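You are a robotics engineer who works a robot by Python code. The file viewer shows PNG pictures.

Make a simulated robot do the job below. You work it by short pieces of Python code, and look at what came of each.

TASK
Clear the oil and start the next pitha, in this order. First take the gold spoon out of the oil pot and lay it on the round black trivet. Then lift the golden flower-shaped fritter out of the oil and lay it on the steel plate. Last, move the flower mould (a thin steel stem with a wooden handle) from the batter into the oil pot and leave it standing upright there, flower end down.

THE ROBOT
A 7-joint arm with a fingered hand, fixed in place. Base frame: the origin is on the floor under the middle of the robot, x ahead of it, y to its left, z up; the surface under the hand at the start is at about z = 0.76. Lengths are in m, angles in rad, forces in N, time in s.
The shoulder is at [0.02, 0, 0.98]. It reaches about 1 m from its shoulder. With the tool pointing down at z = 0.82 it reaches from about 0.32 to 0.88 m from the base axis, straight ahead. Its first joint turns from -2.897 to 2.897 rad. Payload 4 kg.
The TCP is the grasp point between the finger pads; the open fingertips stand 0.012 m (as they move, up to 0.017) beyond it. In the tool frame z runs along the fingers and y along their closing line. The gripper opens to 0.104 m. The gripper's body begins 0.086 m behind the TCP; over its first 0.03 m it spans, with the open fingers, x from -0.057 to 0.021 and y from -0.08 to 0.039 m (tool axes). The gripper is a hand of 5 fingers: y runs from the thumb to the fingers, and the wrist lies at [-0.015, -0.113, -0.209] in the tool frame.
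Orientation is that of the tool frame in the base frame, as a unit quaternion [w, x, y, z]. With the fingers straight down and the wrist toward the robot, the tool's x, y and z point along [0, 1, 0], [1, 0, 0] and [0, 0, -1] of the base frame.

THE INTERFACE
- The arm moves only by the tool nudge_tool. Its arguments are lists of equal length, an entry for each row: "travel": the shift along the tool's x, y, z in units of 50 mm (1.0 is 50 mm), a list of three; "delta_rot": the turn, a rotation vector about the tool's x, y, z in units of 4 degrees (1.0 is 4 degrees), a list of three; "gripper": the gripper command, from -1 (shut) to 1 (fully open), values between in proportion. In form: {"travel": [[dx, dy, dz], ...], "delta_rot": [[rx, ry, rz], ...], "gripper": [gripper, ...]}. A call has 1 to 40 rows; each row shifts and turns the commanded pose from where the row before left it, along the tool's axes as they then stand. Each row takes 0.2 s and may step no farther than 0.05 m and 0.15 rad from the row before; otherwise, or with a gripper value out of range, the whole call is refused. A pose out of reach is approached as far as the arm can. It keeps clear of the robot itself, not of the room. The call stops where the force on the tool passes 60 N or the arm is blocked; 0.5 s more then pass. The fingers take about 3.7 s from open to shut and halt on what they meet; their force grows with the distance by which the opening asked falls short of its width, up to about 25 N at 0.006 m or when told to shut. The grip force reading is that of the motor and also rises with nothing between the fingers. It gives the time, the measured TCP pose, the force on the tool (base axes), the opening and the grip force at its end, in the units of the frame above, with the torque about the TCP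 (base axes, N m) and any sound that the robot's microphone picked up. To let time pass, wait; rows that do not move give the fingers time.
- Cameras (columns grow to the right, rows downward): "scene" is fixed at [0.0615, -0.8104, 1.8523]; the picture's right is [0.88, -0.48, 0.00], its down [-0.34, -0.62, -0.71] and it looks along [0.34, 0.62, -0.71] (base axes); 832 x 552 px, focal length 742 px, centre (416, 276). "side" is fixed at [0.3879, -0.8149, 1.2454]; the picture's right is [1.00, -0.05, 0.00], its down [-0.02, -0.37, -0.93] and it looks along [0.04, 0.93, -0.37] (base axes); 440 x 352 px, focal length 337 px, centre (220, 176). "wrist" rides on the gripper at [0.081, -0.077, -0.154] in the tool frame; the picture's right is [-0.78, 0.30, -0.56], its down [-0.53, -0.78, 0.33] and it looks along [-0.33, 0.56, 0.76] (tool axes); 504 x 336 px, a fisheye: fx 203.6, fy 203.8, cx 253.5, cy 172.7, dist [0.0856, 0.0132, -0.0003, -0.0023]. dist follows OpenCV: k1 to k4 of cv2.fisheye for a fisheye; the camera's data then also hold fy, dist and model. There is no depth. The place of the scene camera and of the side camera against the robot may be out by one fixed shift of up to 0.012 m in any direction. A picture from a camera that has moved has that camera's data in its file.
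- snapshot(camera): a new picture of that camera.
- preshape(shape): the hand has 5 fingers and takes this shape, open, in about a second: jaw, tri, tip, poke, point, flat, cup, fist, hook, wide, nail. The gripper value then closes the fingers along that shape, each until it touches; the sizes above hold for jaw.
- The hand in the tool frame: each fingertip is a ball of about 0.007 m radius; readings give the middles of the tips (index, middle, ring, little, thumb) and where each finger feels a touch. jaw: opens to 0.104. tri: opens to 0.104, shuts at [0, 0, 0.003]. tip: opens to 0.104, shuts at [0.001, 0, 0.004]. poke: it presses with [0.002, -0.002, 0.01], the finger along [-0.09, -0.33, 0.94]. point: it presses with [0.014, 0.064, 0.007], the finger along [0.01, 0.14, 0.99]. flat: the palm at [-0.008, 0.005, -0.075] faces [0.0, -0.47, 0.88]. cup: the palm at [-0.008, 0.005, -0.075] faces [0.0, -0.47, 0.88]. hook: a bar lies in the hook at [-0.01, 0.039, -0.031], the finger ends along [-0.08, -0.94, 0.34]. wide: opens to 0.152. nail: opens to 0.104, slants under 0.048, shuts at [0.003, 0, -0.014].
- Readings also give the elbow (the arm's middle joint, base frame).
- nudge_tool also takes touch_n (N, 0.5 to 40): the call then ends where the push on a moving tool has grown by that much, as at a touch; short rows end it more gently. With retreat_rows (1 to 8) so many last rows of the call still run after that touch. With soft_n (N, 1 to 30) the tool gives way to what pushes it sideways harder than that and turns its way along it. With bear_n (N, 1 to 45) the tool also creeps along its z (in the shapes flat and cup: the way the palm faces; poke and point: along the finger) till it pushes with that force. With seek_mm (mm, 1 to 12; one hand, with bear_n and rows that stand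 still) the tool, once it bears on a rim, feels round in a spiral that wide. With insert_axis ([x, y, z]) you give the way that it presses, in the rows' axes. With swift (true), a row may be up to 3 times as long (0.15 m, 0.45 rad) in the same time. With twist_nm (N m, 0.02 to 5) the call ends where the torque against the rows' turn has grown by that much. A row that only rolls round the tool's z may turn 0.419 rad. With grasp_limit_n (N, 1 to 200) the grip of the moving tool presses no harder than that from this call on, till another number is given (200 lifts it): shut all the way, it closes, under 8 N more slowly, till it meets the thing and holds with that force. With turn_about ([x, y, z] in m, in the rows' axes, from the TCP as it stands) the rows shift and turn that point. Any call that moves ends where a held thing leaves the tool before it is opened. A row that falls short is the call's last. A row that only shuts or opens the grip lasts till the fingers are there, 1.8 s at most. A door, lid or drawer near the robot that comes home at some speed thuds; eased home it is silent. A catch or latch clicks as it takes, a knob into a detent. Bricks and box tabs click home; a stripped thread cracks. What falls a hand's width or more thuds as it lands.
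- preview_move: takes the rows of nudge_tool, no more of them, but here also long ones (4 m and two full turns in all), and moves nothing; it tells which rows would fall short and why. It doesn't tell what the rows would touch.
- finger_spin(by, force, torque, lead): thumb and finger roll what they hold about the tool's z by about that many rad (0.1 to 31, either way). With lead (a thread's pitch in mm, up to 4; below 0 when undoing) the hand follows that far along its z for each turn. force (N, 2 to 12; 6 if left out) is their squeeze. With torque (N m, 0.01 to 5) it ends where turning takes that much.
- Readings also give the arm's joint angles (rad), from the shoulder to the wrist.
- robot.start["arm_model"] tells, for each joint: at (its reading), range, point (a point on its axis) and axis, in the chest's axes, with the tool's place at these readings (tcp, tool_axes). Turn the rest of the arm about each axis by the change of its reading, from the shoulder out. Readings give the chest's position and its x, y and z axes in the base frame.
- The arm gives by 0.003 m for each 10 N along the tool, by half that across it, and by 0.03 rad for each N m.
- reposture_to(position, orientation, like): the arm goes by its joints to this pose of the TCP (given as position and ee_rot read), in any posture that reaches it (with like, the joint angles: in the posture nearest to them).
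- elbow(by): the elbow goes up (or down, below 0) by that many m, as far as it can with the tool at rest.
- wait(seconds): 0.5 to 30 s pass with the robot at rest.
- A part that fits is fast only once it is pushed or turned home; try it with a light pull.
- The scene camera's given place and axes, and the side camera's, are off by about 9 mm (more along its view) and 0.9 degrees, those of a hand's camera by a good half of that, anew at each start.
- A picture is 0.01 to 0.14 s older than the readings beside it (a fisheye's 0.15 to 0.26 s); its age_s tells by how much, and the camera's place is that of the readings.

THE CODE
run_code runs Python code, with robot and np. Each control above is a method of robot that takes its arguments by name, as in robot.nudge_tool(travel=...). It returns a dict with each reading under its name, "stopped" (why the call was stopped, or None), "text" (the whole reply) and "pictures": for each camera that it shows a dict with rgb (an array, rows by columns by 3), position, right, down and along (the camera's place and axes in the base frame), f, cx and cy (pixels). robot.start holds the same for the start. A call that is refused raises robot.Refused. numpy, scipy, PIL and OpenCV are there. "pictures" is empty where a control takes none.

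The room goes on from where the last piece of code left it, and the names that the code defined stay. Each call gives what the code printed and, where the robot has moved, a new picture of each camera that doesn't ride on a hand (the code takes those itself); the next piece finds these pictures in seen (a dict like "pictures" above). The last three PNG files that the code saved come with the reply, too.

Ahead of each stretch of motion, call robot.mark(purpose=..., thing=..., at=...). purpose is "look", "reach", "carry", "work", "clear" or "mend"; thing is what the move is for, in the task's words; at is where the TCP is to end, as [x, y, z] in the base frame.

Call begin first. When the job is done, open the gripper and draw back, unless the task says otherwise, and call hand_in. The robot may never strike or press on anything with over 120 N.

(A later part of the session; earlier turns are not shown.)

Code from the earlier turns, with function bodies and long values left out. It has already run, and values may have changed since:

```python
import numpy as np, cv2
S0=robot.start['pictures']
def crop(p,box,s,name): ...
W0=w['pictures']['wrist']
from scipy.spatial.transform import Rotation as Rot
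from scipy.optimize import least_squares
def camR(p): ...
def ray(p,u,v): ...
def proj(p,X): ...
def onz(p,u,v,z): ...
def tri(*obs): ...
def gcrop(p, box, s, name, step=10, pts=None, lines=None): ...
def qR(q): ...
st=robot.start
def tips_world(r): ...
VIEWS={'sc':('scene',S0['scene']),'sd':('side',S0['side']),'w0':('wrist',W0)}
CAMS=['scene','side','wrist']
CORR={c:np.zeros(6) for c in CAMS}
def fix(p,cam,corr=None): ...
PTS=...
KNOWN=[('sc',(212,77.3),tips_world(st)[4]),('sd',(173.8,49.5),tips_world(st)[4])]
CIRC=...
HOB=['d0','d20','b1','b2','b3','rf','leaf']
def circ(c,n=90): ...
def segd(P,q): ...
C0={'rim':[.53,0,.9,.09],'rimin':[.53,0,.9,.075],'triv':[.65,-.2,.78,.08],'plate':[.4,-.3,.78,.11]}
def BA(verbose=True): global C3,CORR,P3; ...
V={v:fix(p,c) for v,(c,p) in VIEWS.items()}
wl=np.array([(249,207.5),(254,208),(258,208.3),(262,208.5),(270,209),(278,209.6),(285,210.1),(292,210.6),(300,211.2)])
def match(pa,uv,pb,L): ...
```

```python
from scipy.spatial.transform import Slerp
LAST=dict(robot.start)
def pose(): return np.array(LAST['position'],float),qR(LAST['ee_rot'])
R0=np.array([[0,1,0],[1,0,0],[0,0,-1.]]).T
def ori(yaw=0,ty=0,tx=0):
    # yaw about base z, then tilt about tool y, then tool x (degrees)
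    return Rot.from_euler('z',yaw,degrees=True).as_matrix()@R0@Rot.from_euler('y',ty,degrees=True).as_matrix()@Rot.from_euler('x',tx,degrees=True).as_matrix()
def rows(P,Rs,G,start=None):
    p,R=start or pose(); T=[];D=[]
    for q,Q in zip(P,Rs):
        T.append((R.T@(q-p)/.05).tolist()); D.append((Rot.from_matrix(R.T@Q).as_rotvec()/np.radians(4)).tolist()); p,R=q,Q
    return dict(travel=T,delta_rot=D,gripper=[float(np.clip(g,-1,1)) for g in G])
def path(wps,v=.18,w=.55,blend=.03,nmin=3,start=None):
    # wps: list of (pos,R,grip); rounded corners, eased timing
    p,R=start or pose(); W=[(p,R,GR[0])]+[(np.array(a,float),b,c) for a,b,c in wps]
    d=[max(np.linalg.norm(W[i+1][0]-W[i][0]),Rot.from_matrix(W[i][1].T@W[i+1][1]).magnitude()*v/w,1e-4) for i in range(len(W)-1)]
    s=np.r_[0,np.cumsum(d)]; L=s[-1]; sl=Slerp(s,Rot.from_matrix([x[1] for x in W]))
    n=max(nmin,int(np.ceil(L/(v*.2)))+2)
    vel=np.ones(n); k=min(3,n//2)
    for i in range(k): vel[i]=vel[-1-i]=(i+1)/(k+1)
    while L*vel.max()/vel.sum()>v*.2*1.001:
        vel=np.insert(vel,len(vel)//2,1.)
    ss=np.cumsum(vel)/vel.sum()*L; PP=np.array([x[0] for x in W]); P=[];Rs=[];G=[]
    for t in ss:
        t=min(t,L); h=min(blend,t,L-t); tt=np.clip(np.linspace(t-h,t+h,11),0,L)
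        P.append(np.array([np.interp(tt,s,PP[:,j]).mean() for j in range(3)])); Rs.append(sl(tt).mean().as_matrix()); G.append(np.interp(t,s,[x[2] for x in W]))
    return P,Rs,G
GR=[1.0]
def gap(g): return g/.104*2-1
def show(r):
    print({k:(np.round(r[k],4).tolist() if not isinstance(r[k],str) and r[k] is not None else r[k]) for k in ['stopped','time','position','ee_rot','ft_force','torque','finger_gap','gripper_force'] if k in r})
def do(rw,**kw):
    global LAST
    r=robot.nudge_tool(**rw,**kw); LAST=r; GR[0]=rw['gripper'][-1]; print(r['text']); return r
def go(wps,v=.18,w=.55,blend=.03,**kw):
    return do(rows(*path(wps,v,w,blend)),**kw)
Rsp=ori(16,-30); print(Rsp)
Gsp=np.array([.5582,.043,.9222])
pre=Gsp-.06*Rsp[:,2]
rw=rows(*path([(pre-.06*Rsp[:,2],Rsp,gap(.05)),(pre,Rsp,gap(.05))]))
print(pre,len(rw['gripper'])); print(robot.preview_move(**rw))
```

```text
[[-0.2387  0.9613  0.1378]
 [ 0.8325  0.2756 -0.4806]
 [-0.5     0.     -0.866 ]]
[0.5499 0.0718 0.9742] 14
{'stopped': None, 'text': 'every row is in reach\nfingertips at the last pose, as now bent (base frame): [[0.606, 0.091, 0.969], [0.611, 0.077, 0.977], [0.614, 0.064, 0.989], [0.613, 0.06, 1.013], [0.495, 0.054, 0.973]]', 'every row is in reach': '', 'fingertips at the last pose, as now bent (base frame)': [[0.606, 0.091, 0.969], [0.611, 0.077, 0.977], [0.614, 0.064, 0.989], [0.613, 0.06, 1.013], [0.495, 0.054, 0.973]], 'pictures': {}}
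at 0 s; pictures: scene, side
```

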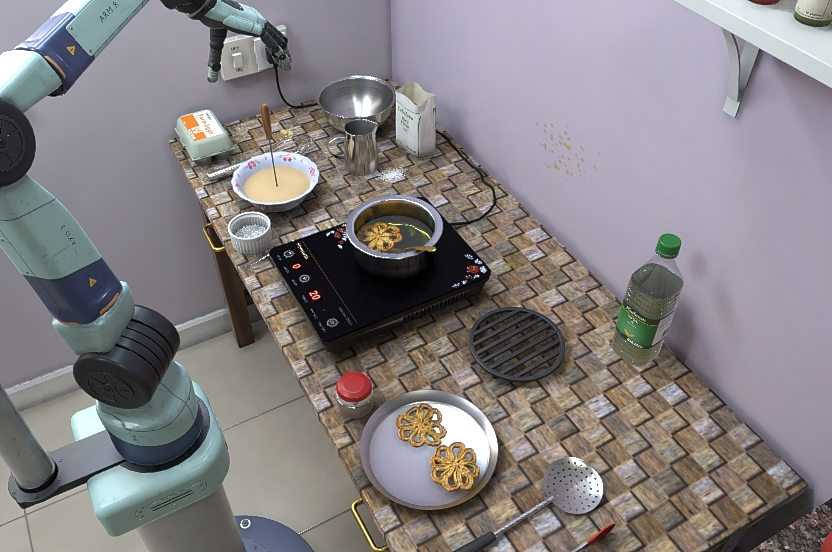

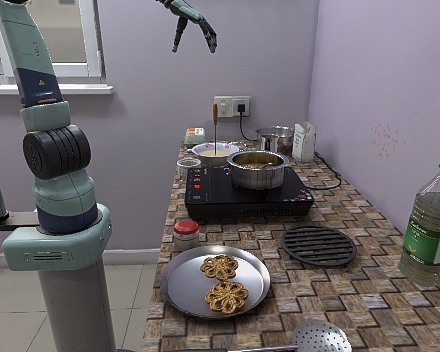

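```python
robot.mark(purpose='reach',thing='gold spoon',at=Gsp.tolist())
r=robot.preshape(shape='tri'); LAST=r; print(r['text'])
r=go([(pre-.06*Rsp[:,2],Rsp,gap(.045)),(pre,Rsp,gap(.045))])
R1=dict(r)
W1=robot.snapshot(camera='wrist')['pictures']['wrist']
SP=np.array([[0.5328,0.137,0.8516],[0.5368,0.1233,0.8598],[0.5408,0.1099,0.8689],[0.5419,0.0995,0.8841],[0.5452,0.0855,0.8966],[0.5498,0.0708,0.9059],[0.5543,0.0558,0.915],[0.5587,0.0414,0.9232],[0.5641,0.022,0.9357]])
gcrop(fix(W1,'wrist'),(100,80,340,300),4,'w.png',step=20,pts=np.r_[SP,tips_world(r)],lines=[circ(C3['rim'])])
```

```text
time: 0.9
position: [0.3539, 0.3094, 1.2106]
ee_rot: [0.0, 0.707, 0.707, -0.001]
ft_force: [-0.7, -0.2, 0.3]
torque: [-0.03, -0.02, 0.0]
finger_gap: 0.1022
gripper_force: 0.1
shape: tri
fingertips: [[0.0091, 0.0579, 0.0029], [-0.0097, 0.0592, 0.0045], [-0.0257, -0.0079, -0.0501], [-0.0365, -0.01, -0.0564], [-0.0001, -0.0592, 0.0022]]
joint angles: [0.693, -0.225, 1.354, 1.431, -0.195, 1.258, 0.726]
elbow: [-0.0443, 0.0543, 1.3484]
chest position: [-0.0002, -0.0001, 0.9798]
chest axes: [[1.0, 0.0, 0.0], [0.0, 1.0, 0.0], [0.0, 0.0, 1.0]]
time: 4.3
position: [0.5518, 0.0688, 0.9723]
ee_rot: [0.207, 0.583, 0.771, -0.154]
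ft_force: [-0.2, -0.3, 0.0]
torque: [0.01, -0.01, 0.0]
finger_gap: 0.0454
gripper_force: 0.2
shape: tri
fingertips: [[0.0092, 0.0293, 0.0045], [-0.0094, 0.0295, 0.0034], [-0.0248, -0.0072, -0.0562], [-0.0366, -0.0086, -0.0618], [0.0005, -0.0298, 0.0031]]
joint angles: [1.955, -0.408, 2.061, 1.857, -0.14, 0.375, -0.065]
elbow: [0.0756, 0.1396, 1.3284]
joints allow a turn about the tool's z of: [3.316, -2.793]
chest position: [-0.0002, -0.0001, 0.9798]
chest axes: [[1.0, 0.0, 0.0], [0.0, 1.0, 0.0], [0.0, 0.0, 1.0]]
at 4 s; pictures: scene, side, w.png
```

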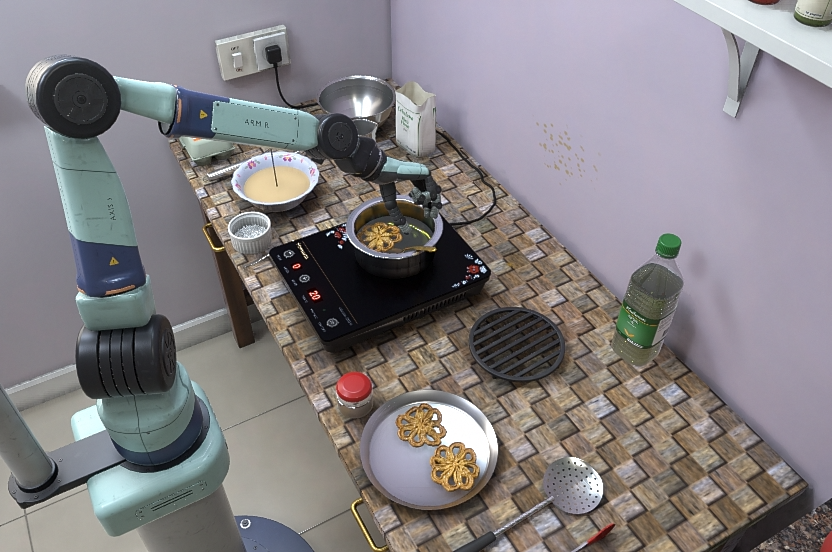

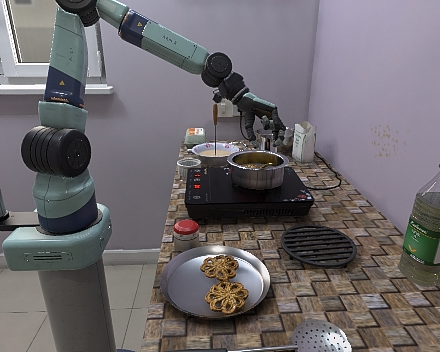

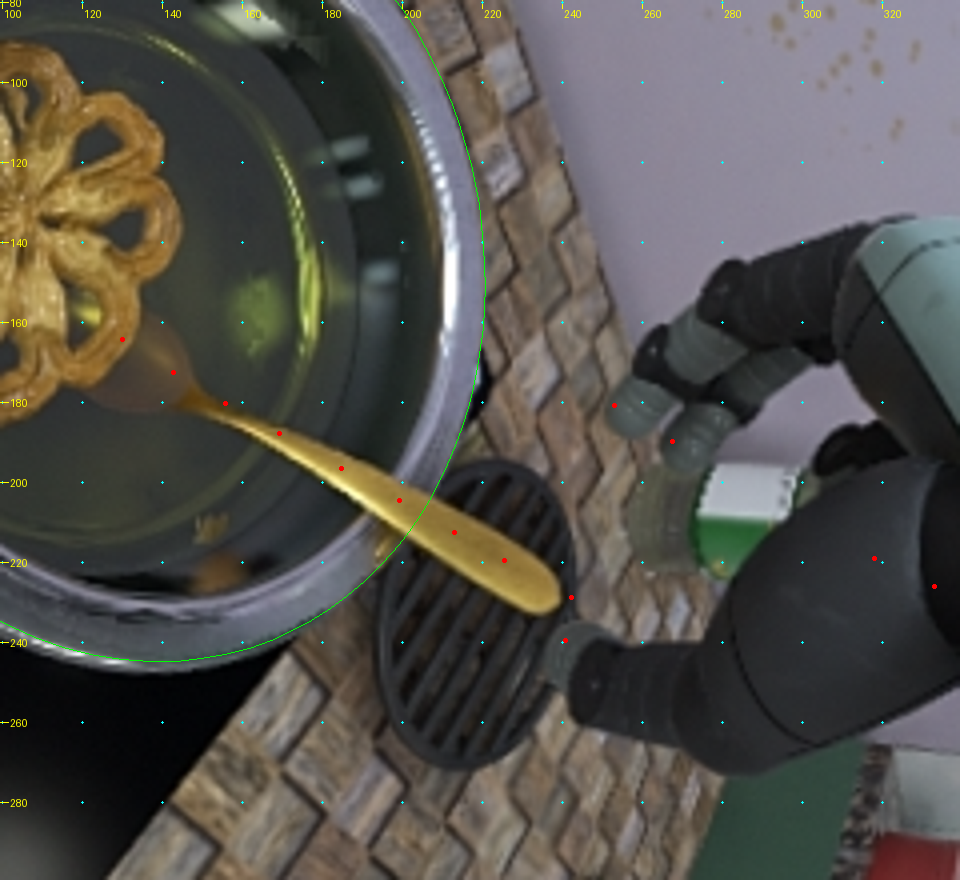

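```python
VIEWS['w1']=('wrist',W1); S1=dict(seen)
V={v:fix(p,c) for v,(c,p) in VIEWS.items()}
gcrop(V['w1'],(0,20,290,336),4,'w.png',step=20,pts=np.array(list(P3.values())),lines=[circ(C3[k]) for k in C3])
gcrop(fix(S1['scene'],'scene'),(370,170,460,270),9,'a.png',pts=tips_world(R1))
gcrop(fix(S1['side'],'side'),(235,100,305,175),12,'b.png',pts=tips_world(R1))
```

```text
at 4 s; pictures: w.png, a.png, b.png
```

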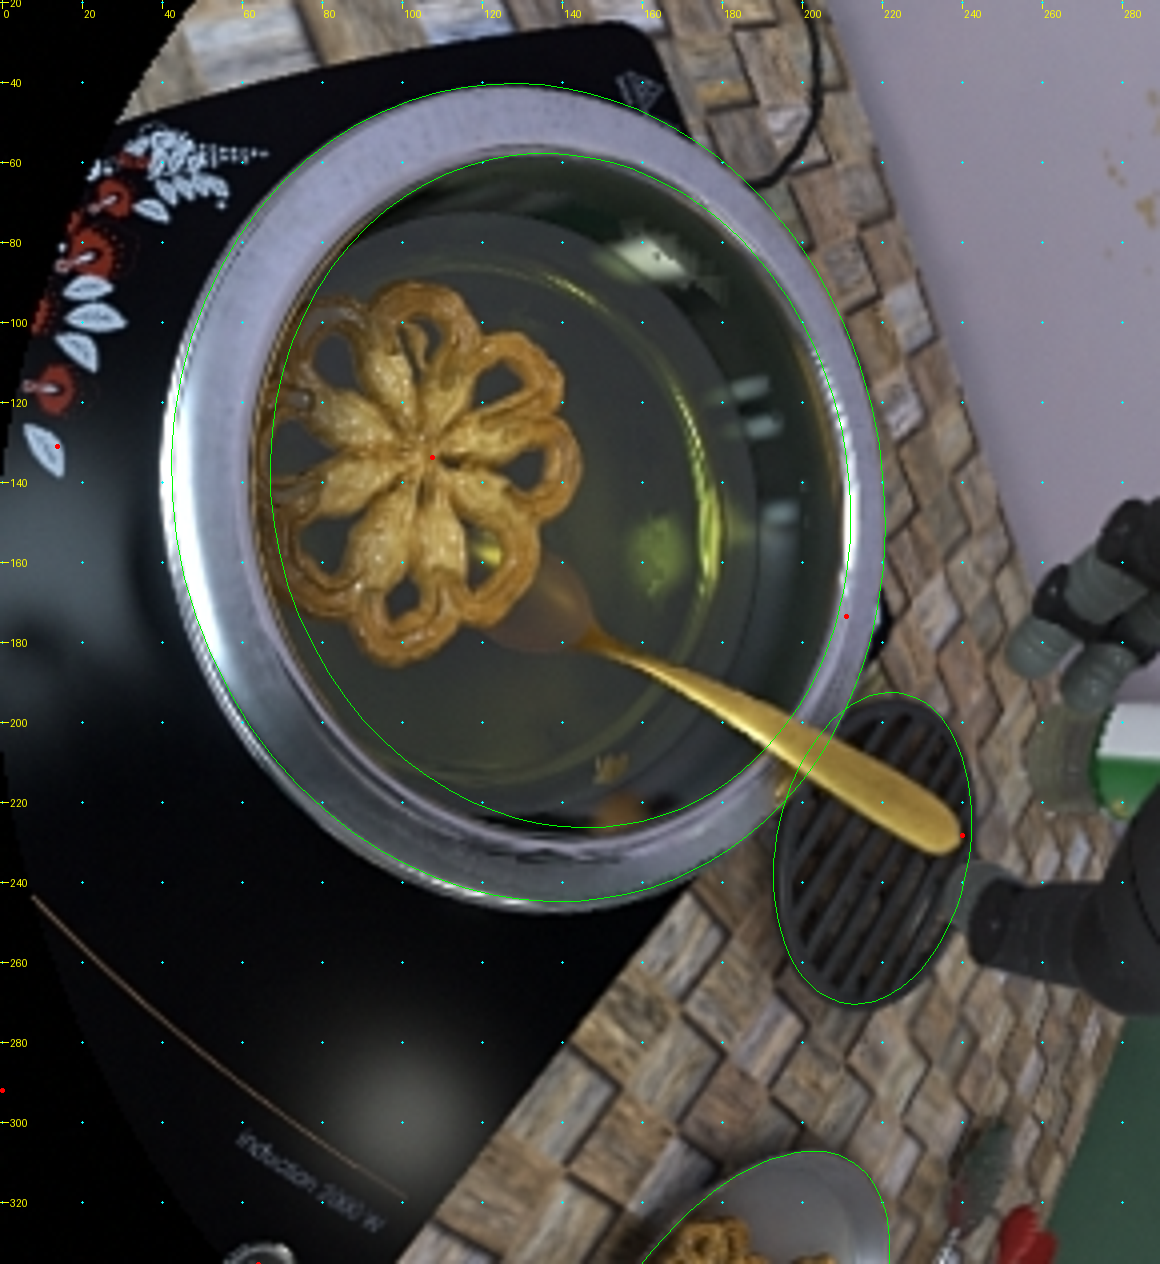

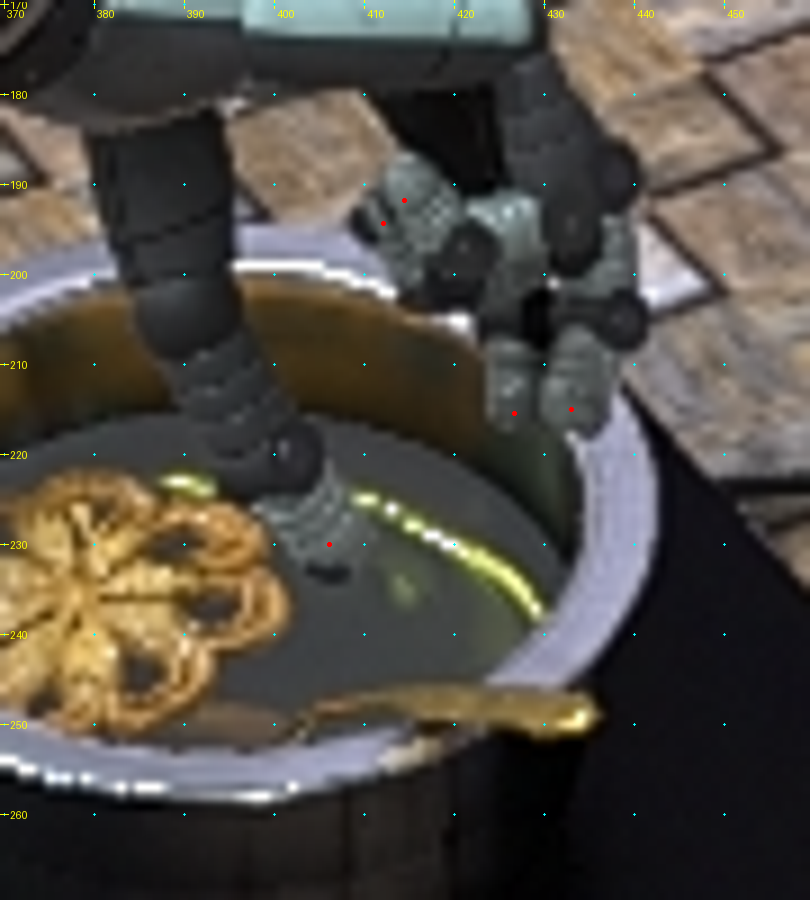

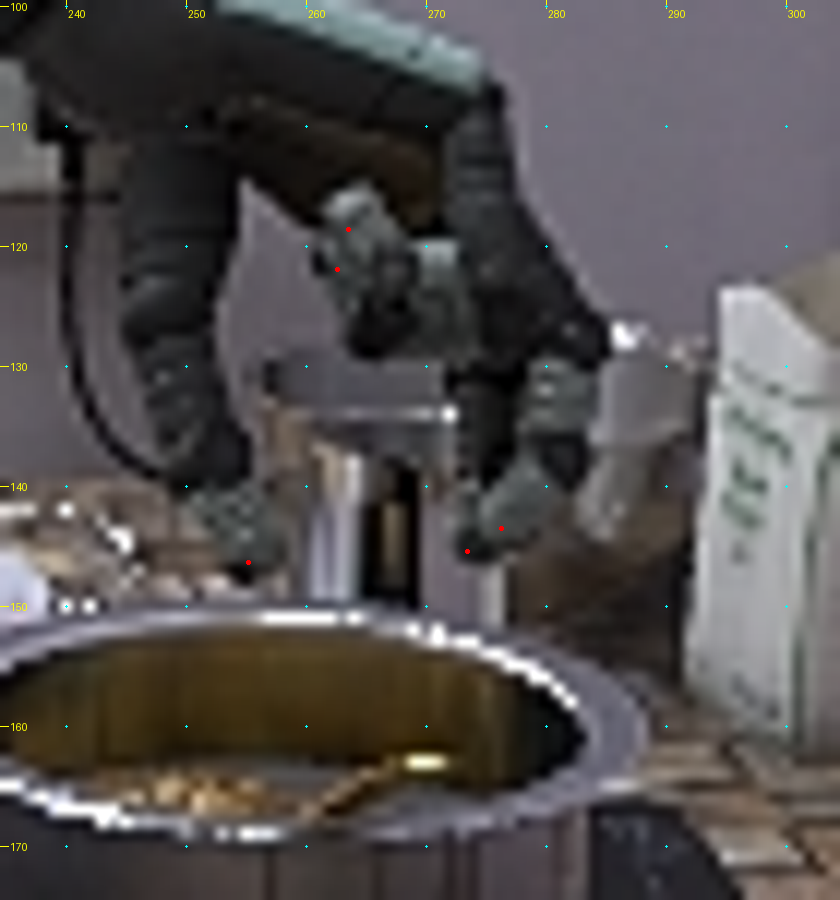

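```python
PTS['leaf']['w1']=(10.8,131.7); PTS['frit']['w1']=(104.5,133.3); PTS['spend']['w1']=(237,229.6)
CIRC['rim']['w1']=[(39.3,137),(126,40.5),(138,247.5),(220.3,150),(62,71),(185,63),(64,209),(183,233),(90,234),(88,50)]
CIRC['rimin']['w1']=[(64.5,137),(135,57.7),(146,229),(209.5,148)]
CIRC['triv']['w1']=[(193.3,238),(222,194),(214,272),(243,222)]
CIRC['plate']['w1']=[(203,307.5),(222,332)]
BA()
V={v:fix(p,c) for v,(c,p) in VIEWS.items()}
print(proj(V['w1'],tips_world(R1)),proj(V['sd'],tips_world(R1)),proj(V['sc'],tips_world(R1)))
gcrop(V['w1'],(170,160,290,270),8,'w.png',step=10,pts=tips_world(R1),lines=[circ(C3[k]) for k in C3])
```

```text
rms 0.540976198300192 max 3.5063990042321977
scene [-0.0015  0.0075  0.0017  0.0002  0.003  -0.0007]
side [-0.0065  0.0036  0.002  -0.0104  0.0026 -0.0007]
wrist [-0.0003  0.0013  0.004  -0.0043 -0.0008 -0.0103]
stem [0.4275 0.5044 0.7981]
hbot [0.428  0.5049 0.9271]
htop [0.4288 0.5058 1.0089]
d0 [0.358  0.2107 0.8294]
d20 [0.3581 0.1213 0.8294]
b1 [0.3578 0.2508 0.8294]
b2 [0.3578 0.1706 0.8295]
b3 [0.3584 0.0426 0.8294]
rf [0.6576 0.0355 0.8294]
leaf [0.4566 0.2213 0.8293]
lid [ 0.3353 -0.0981  0.8235]
f1 [ 0.4118 -0.1958  0.775 ]
f2 [ 0.4221 -0.289   0.7751]
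fl1 [0.3992 0.5848 0.8168]
fl2 [0.4821 0.5721 0.8137]
fl3 [0.5107 0.4909 0.8186]
fl4 [0.3452 0.5215 0.8178]
frit [0.522  0.1771 0.8636]
spend [0.5595 0.0254 0.9336]
rim [0.5445 0.1502 0.9029 0.0939]
rimin [0.5445 0.1502 0.9021 0.0776]
triv [ 0.6552 -0.1259  0.7783  0.0893]
plate [ 0.4001 -0.2434  0.7849  0.1133]
[[252.1464 180.358 ]
 [266.9395 189.5824]
 [317.6464 219.2946]
 [332.6805 226.3802]
 [239.6417 239.8324]] [[273.9416 145.8338]
 [276.8439 143.8407]
 [263.1278 122.2695]
 [264.0507 118.9387]
 [255.7099 146.6848]] [[427.1248 215.3641]
 [433.3944 214.997 ]
 [412.4734 194.303 ]
 [414.9056 191.7284]
 [406.5513 230.0426]]
at 4 s; pictures: w.png
```

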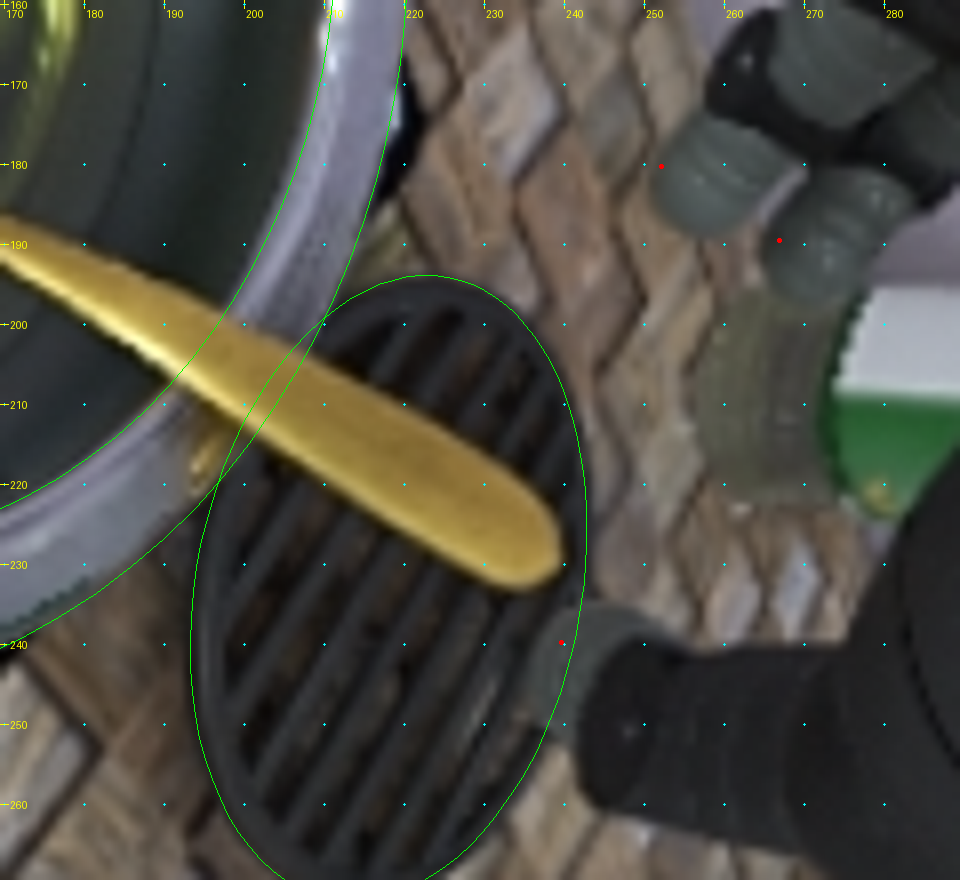

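```python
T1=tips_world(R1)
KN0=list(KNOWN)
KNOWN=KN0+[('w1',(257.8,181.8),T1[0]),('w1',(271.8,190.8),T1[1]),('w1',(243.7,243),T1[4]),('sd',(255.2,145.2),T1[4]),('sd',(276.8,142.6),T1[1]),('sc',(405.5,229.5),T1[4]),('sc',(433.3,214.2),T1[1]),('sc',(427,214),T1[0])]
BA()
V={v:fix(p,c) for v,(c,p) in VIEWS.items()}
print(proj(V['w1'],T1),proj(V['sd'],T1),proj(V['sc'],T1))
wl1=np.array([(120,160),(135,172),(146,179),(156,183.3),(170,189.3),(195,202),(205,208),(220,217.5),(233,226),(238,229.5),(245,234)])
for uv in [(392,250.5),(397,251),(402,251),(405,248.3),(410,247.3),(416,247.5),(422,248),(428,248.6),(433,249),(436,249)]:
    X,e,q=match(V['sc'],uv,V['w1'],wl1); X2,e2,q2=match(V['sc'],uv,V['w0'],wl); print(uv,X,q,X2,proj(V['sd'],X))
gcrop(V['w0'],(210,140,320,300),6,'w.png',step=10,pts=tips_world(st),lines=[circ(C3[k]) for k in C3])
```

```text
rms 0.5719462775694978 max 3.610472394384609
scene [-0.0014  0.0077 -0.0014 -0.0013  0.0029  0.0021]
side [-0.0073  0.0073  0.     -0.0101  0.0036  0.0016]
wrist [-0.0043 -0.0009  0.0053 -0.0073 -0.0006 -0.0097]
stem [0.4283 0.5079 0.7935]
hbot [0.4291 0.5085 0.9231]
htop [0.43   0.5094 1.0053]
d0 [0.3581 0.2134 0.8247]
d20 [0.358  0.1235 0.8248]
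b1 [0.3579 0.2536 0.8248]
b2 [0.3578 0.173  0.8248]
b3 [0.3582 0.0444 0.8248]
rf [0.6586 0.0359 0.8248]
leaf [0.4573 0.2236 0.8246]
lid [ 0.3347 -0.0969  0.8188]
f1 [ 0.4112 -0.1954  0.7699]
f2 [ 0.4214 -0.2891  0.7699]
fl1 [0.4001 0.5886 0.8125]
fl2 [0.4832 0.5757 0.8092]
fl3 [0.5119 0.4942 0.8138]
fl4 [0.3457 0.5253 0.8135]
frit [0.5229 0.1791 0.8588]
spend [0.5602 0.0267 0.9291]
rim [0.5455 0.152  0.8982 0.0943]
rimin [0.5455 0.152  0.8973 0.0779]
triv [ 0.6559 -0.1259  0.773   0.0897]
plate [ 0.3994 -0.2432  0.7798  0.1138]
[[256.1949 182.167 ]
 [270.9454 191.3486]
 [323.1747 221.8979]
 [338.0831 228.896 ]
 [244.2697 242.3231]] [[273.7287 144.5411]
 [276.623  142.5222]
 [262.8937 121.0042]
 [263.8093 117.6636]
 [255.5477 145.3953]] [[426.9309 214.2256]
 [433.1852 213.8413]
 [412.2494 193.2512]
 [414.6686 190.6755]
 [406.4437 228.9322]]
(392, 250.5) [0.5307 0.1347 0.8514] [130.2632 168.2105] [0.5321 0.1372 0.8487] [[252.7045 175.0776]]
(397, 251) [0.5341 0.1197 0.8609] [144.2632 177.8947] [0.5361 0.1236 0.8567] [[254.6452 173.9958]]
(402, 251) [0.5393 0.1087 0.8675] [156.  183.3] [0.5402 0.1103 0.8659] [[257.008  173.2754]]
(405, 248.3) [0.5416 0.1002 0.8807] [168.5263 188.6684] [0.5414 0.1003 0.8805] [[258.4138 170.1586]]
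(410, 247.3) [0.5456 0.0876 0.8918] [183.1579 195.9842] [0.5448 0.0863 0.893 ] [[260.6354 168.1265]]
(416, 247.5) [0.5508 0.0736 0.9003] [197.1053 203.2632] [0.5492 0.0709 0.9031] [[263.3874 167.0472]]
(422, 248) [0.5547 0.058  0.9099] [211.3158 212.    ] [0.5537 0.0559 0.9122] [[265.8938 165.7709]]
(428, 248.6) [0.5581 0.0417 0.9201] [225.4737 221.0789] [0.5581 0.0415 0.9204] [[268.3754 164.3312]]
(433, 249) [0.5599 0.0268 0.9306] [238.3684 229.7368] [0.5618 0.0301 0.927 ] [[270.2761 162.5601]]
(436, 249) [0.5613 0.0189 0.9362] [245. 234.] [0.5638 0.0228 0.9321] [[271.4811 161.5782]]
at 4 s; pictures: w.png
```

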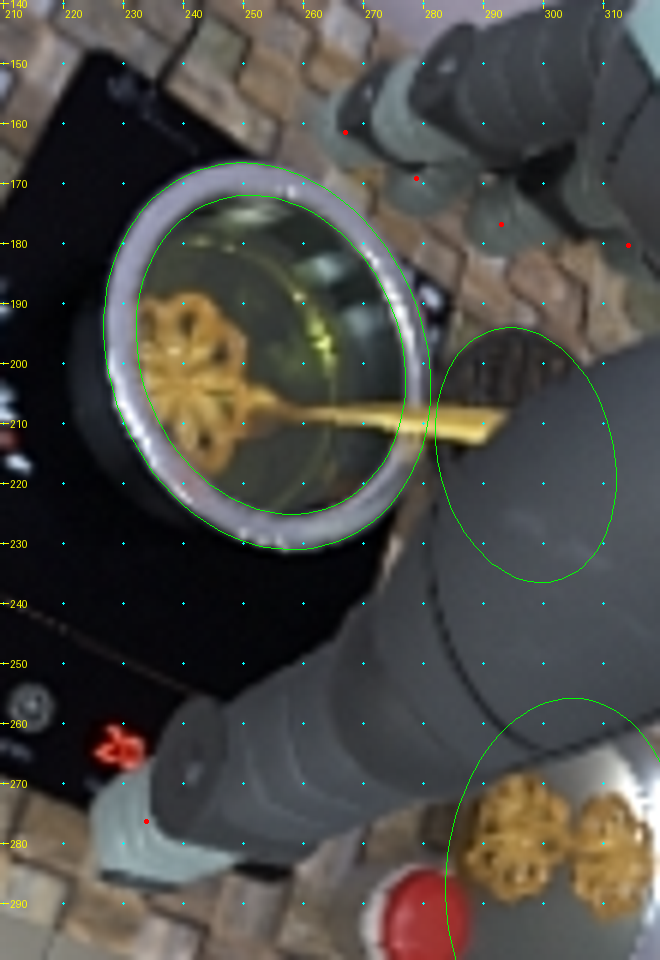

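```python
Rsp=ori(14.5,-31); Gsp=np.array([.5562,.0455,.9205])
robot.mark(purpose='reach',thing='gold spoon',at=Gsp.tolist())
r=go([(Gsp,Rsp,gap(.032))],v=.08)
R2=dict(r)
W2=robot.snapshot(camera='wrist')['pictures']['wrist']
p,R=pose()
gcrop(fix(W2,'wrist'),(180,140,320,270),7,'w.png',step=10,pts=tips_world(r),lines=[circ(C3['rim']),np.array([p+R@[x,0,.0035] for x in (-.02,0,.02)])])
gcrop(fix(robot.snapshot(camera='side')['pictures']['side'],'side'),(240,130,300,185),14,'b.png',pts=tips_world(r))
gcrop(fix(robot.snapshot(camera='scene')['pictures']['scene'],'scene'),(385,210,465,280),11,'a.png',pts=tips_world(r))
```

```text
time: 6.0
position: [0.556, 0.0478, 0.922]
ee_rot: [0.212, 0.587, 0.764, -0.164]
ft_force: [0.1, 0.5, 0.9]
torque: [0.03, 0.02, 0.01]
finger_gap: 0.0311
gripper_force: 0.0
shape: tri
fingertips: [[0.009, 0.023, 0.0042], [-0.0096, 0.0232, 0.0045], [-0.0248, -0.0072, -0.0562], [-0.0366, -0.0088, -0.061], [-0.0003, -0.0244, 0.0027]]
joint angles: [2.058, -0.499, 2.128, 1.915, -0.094, 0.239, -0.077]
elbow: [0.1031, 0.1611, 1.3121]
joints allow a turn about the tool's z of: [3.491, -0.349]
chest position: [-0.0002, -0.0001, 0.9798]
chest axes: [[1.0, 0.0, 0.0], [0.0, 1.0, 0.0], [0.0, 0.0, 1.0]]
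at 6 s; pictures: scene, side, w.png, b.png, a.png
```

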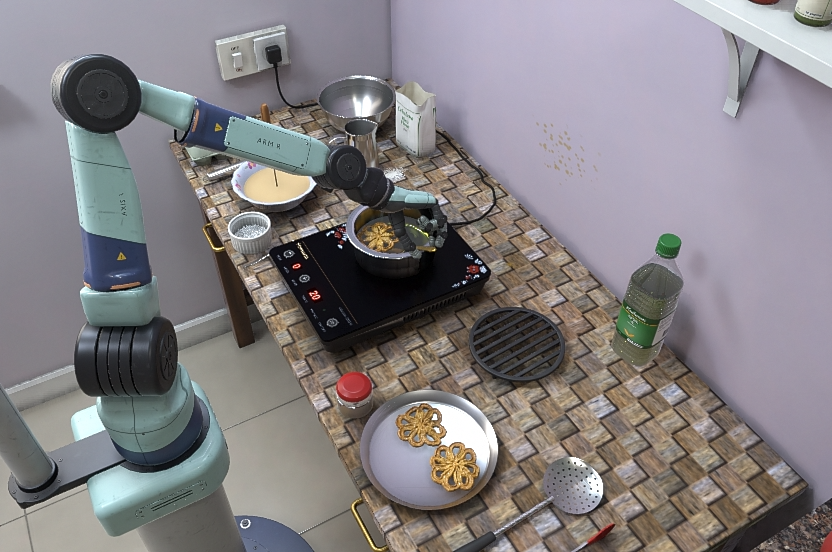

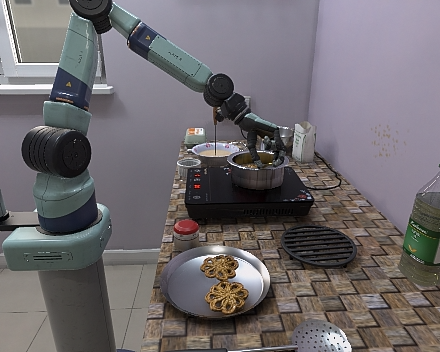

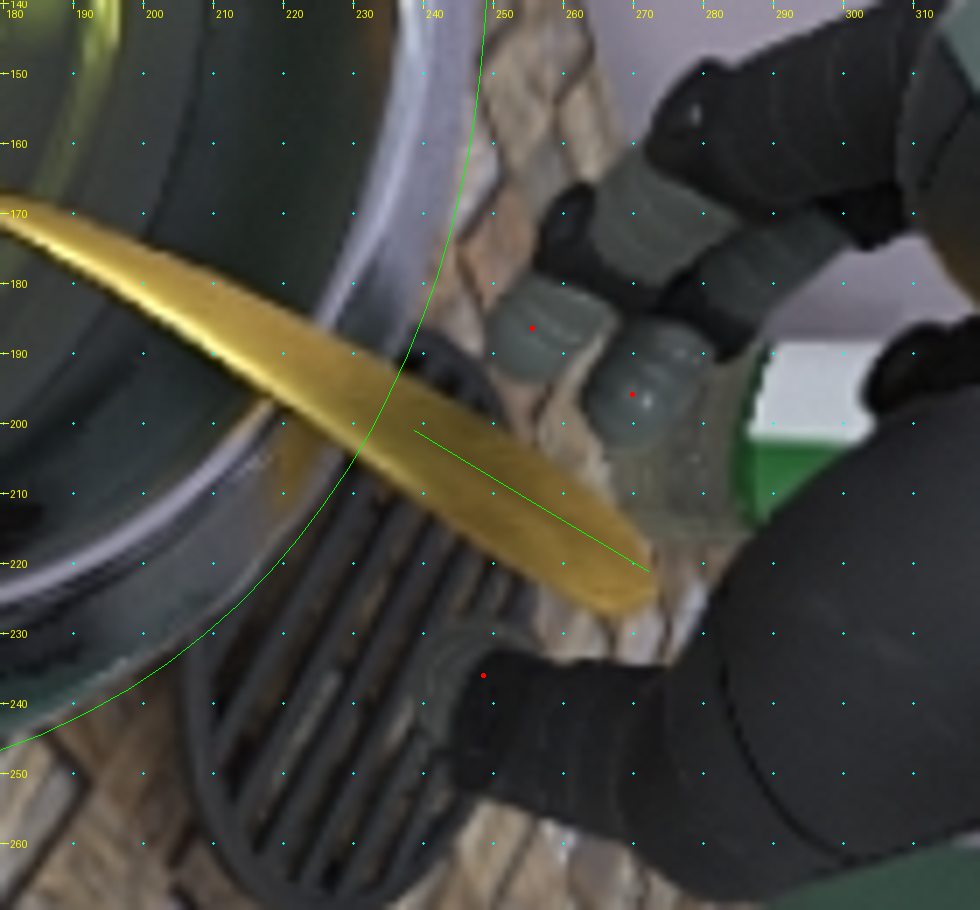

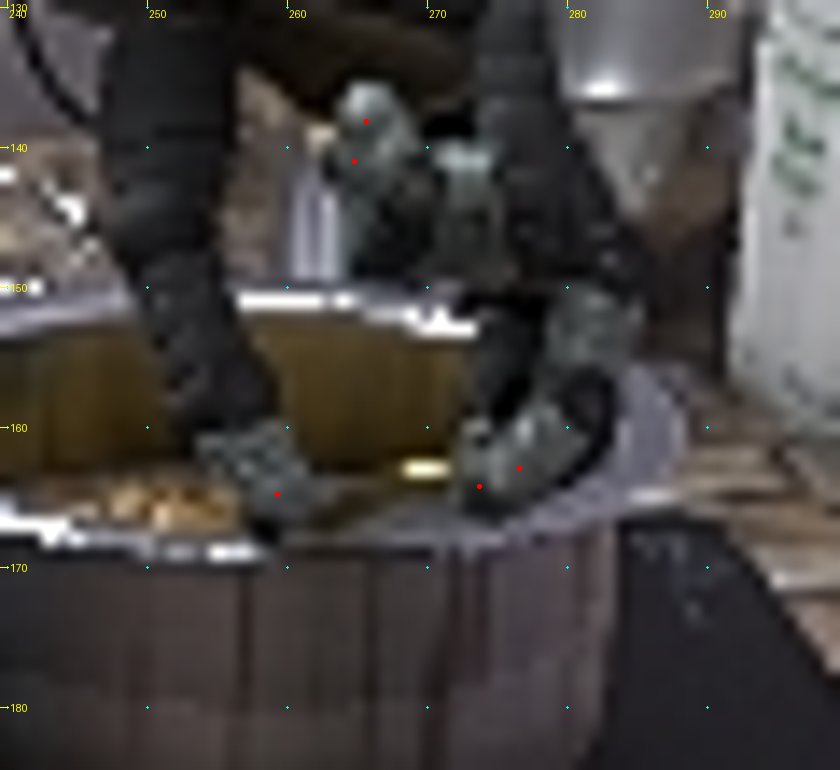

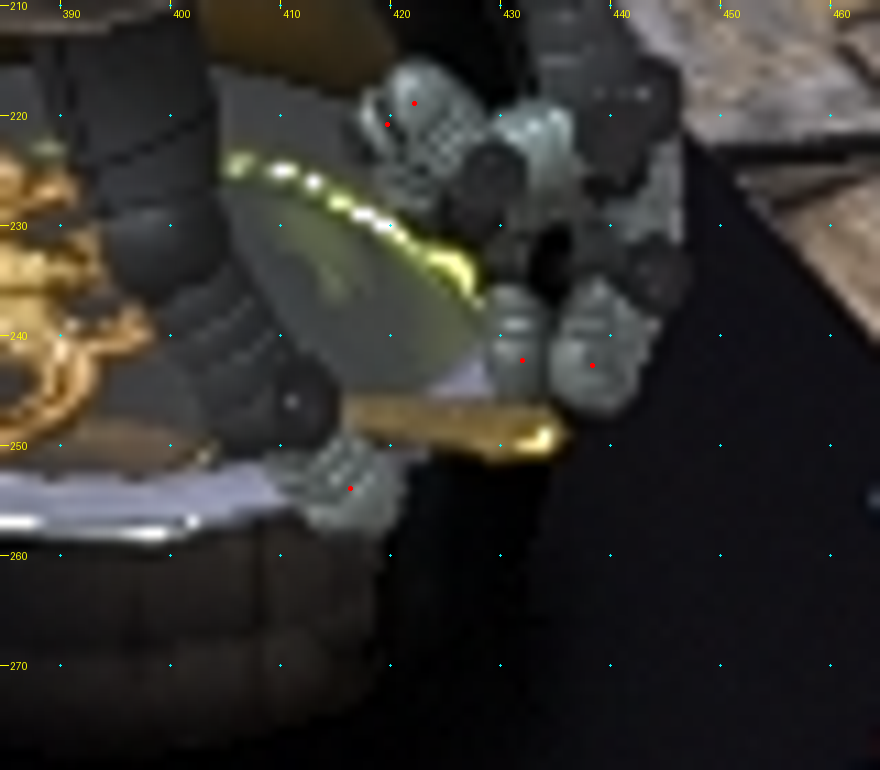

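```python
def still(n,g): return dict(travel=[[0,0,0]]*n,delta_rot=[[0,0,0]]*n,gripper=[g]*n)
rw=dict(travel=[[0,0,.0018/.05],[0,0,0],[0,0,0]],delta_rot=[[0,0,0]]*3,gripper=[gap(.028),-1,-1])
r=do(rw,grasp_limit_n=15)
def looks(wb=(180,140,320,270),sb=(240,130,300,185),cb=(385,210,465,280),pts=None,lines=None):
    out={}
    for cam,b,f in (('wrist',wb,'w.png'),('side',sb,'b.png'),('scene',cb,'a.png')):
        P=robot.snapshot(camera=cam)['pictures'][cam]; out[cam]=P
        s=max(2,int(900/max(b[2]-b[0],b[3]-b[1])))
        gcrop(fix(P,cam),b,s,f,step=10 if s>=5 else 20,pts=tips_world(LAST) if pts is None else pts,lines=lines)
    return out
L3=looks(wb=(60,40,320,270))
```

```text
time: 8.1
position: [0.5567, 0.0471, 0.9209]
ee_rot: [0.212, 0.587, 0.764, -0.164]
ft_force: [-0.2, -1.0, -0.3]
mean force: [0.12, 0.13, 0.07]
torque: [0.02, 0.0, 0.01]
finger_gap: 0.0061
gripper_force: 14.9
shape: tri
fingertips: [[0.0075, 0.0078, 0.003], [-0.0103, 0.004, 0.0013], [-0.0235, -0.0078, -0.0639], [-0.0367, -0.0073, -0.0694], [0.0015, -0.0006, -0.001]]
joint angles: [2.061, -0.504, 2.131, 1.918, -0.093, 0.234, -0.075]
elbow: [0.1064, 0.1604, 1.3132]
joints allow a turn about the tool's z of: [3.491, -0.349]
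chest position: [-0.0002, -0.0001, 0.9798]
chest axes: [[1.0, 0.0, 0.0], [0.0, 1.0, 0.0], [0.0, 0.0, 1.0]]
at 8 s; pictures: scene, side, w.png, b.png, a.png
```

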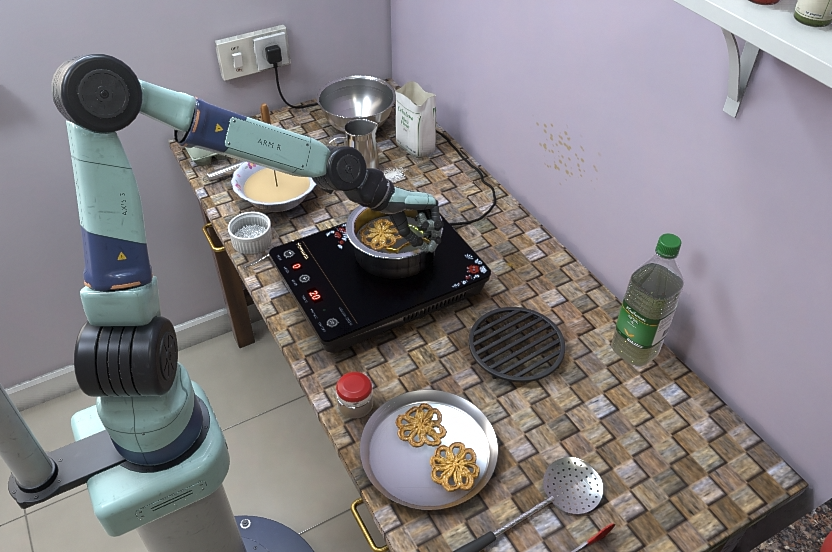

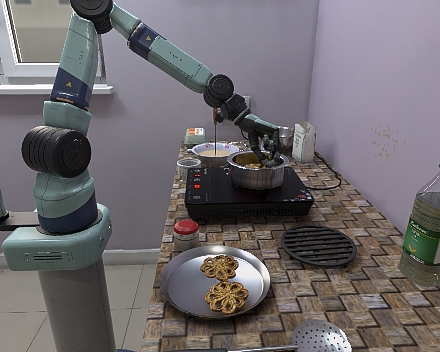

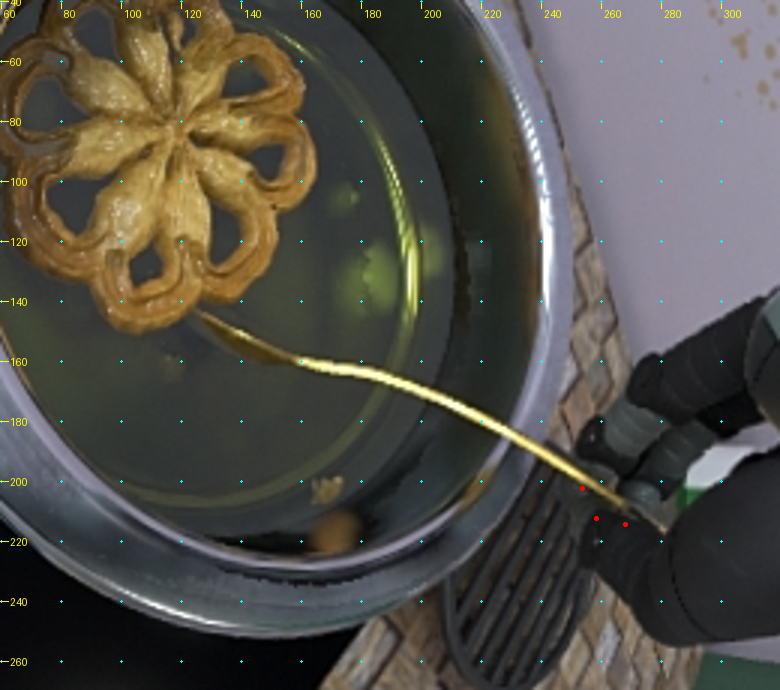

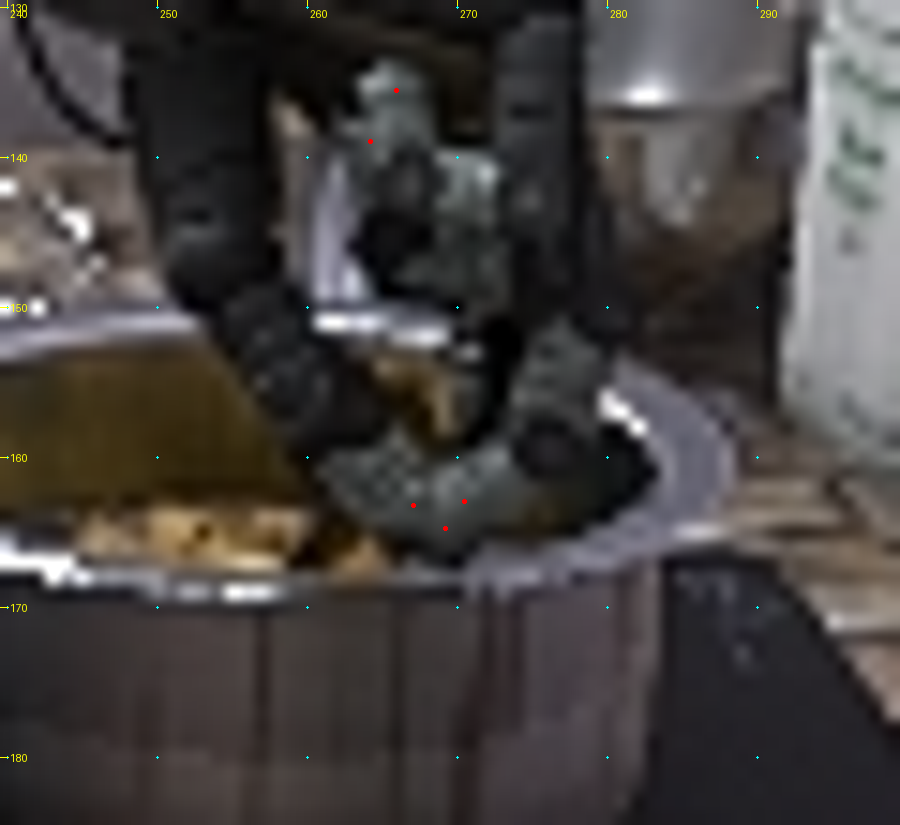

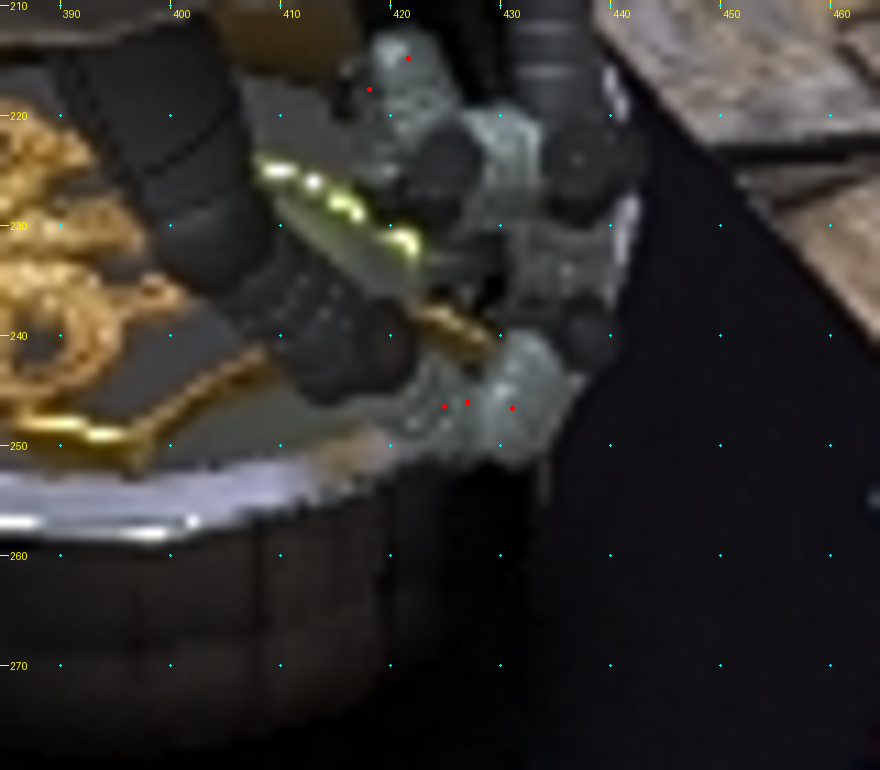

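```python
print(LAST.keys())
V3={c:fix(L3[c],c) for c in L3}
gcrop(V3['wrist'],(110,125,310,260),6,'w.png')
gcrop(V3['scene'],(350,205,450,265),12,'a.png')
gcrop(V3['side'],(240,140,290,175),20,'b.png')
```

```text
dict_keys(['stopped', 'text', 'time', 'position', 'ee_rot', 'ft_force', 'mean force', 'torque', 'finger_gap', 'gripper_force', 'shape', 'fingertips', 'joint angles', 'elbow', "joints allow a turn about the tool's z of", 'chest position', 'chest axes', 'pictures'])
at 8 s; pictures: w.png, a.png, b.png
```

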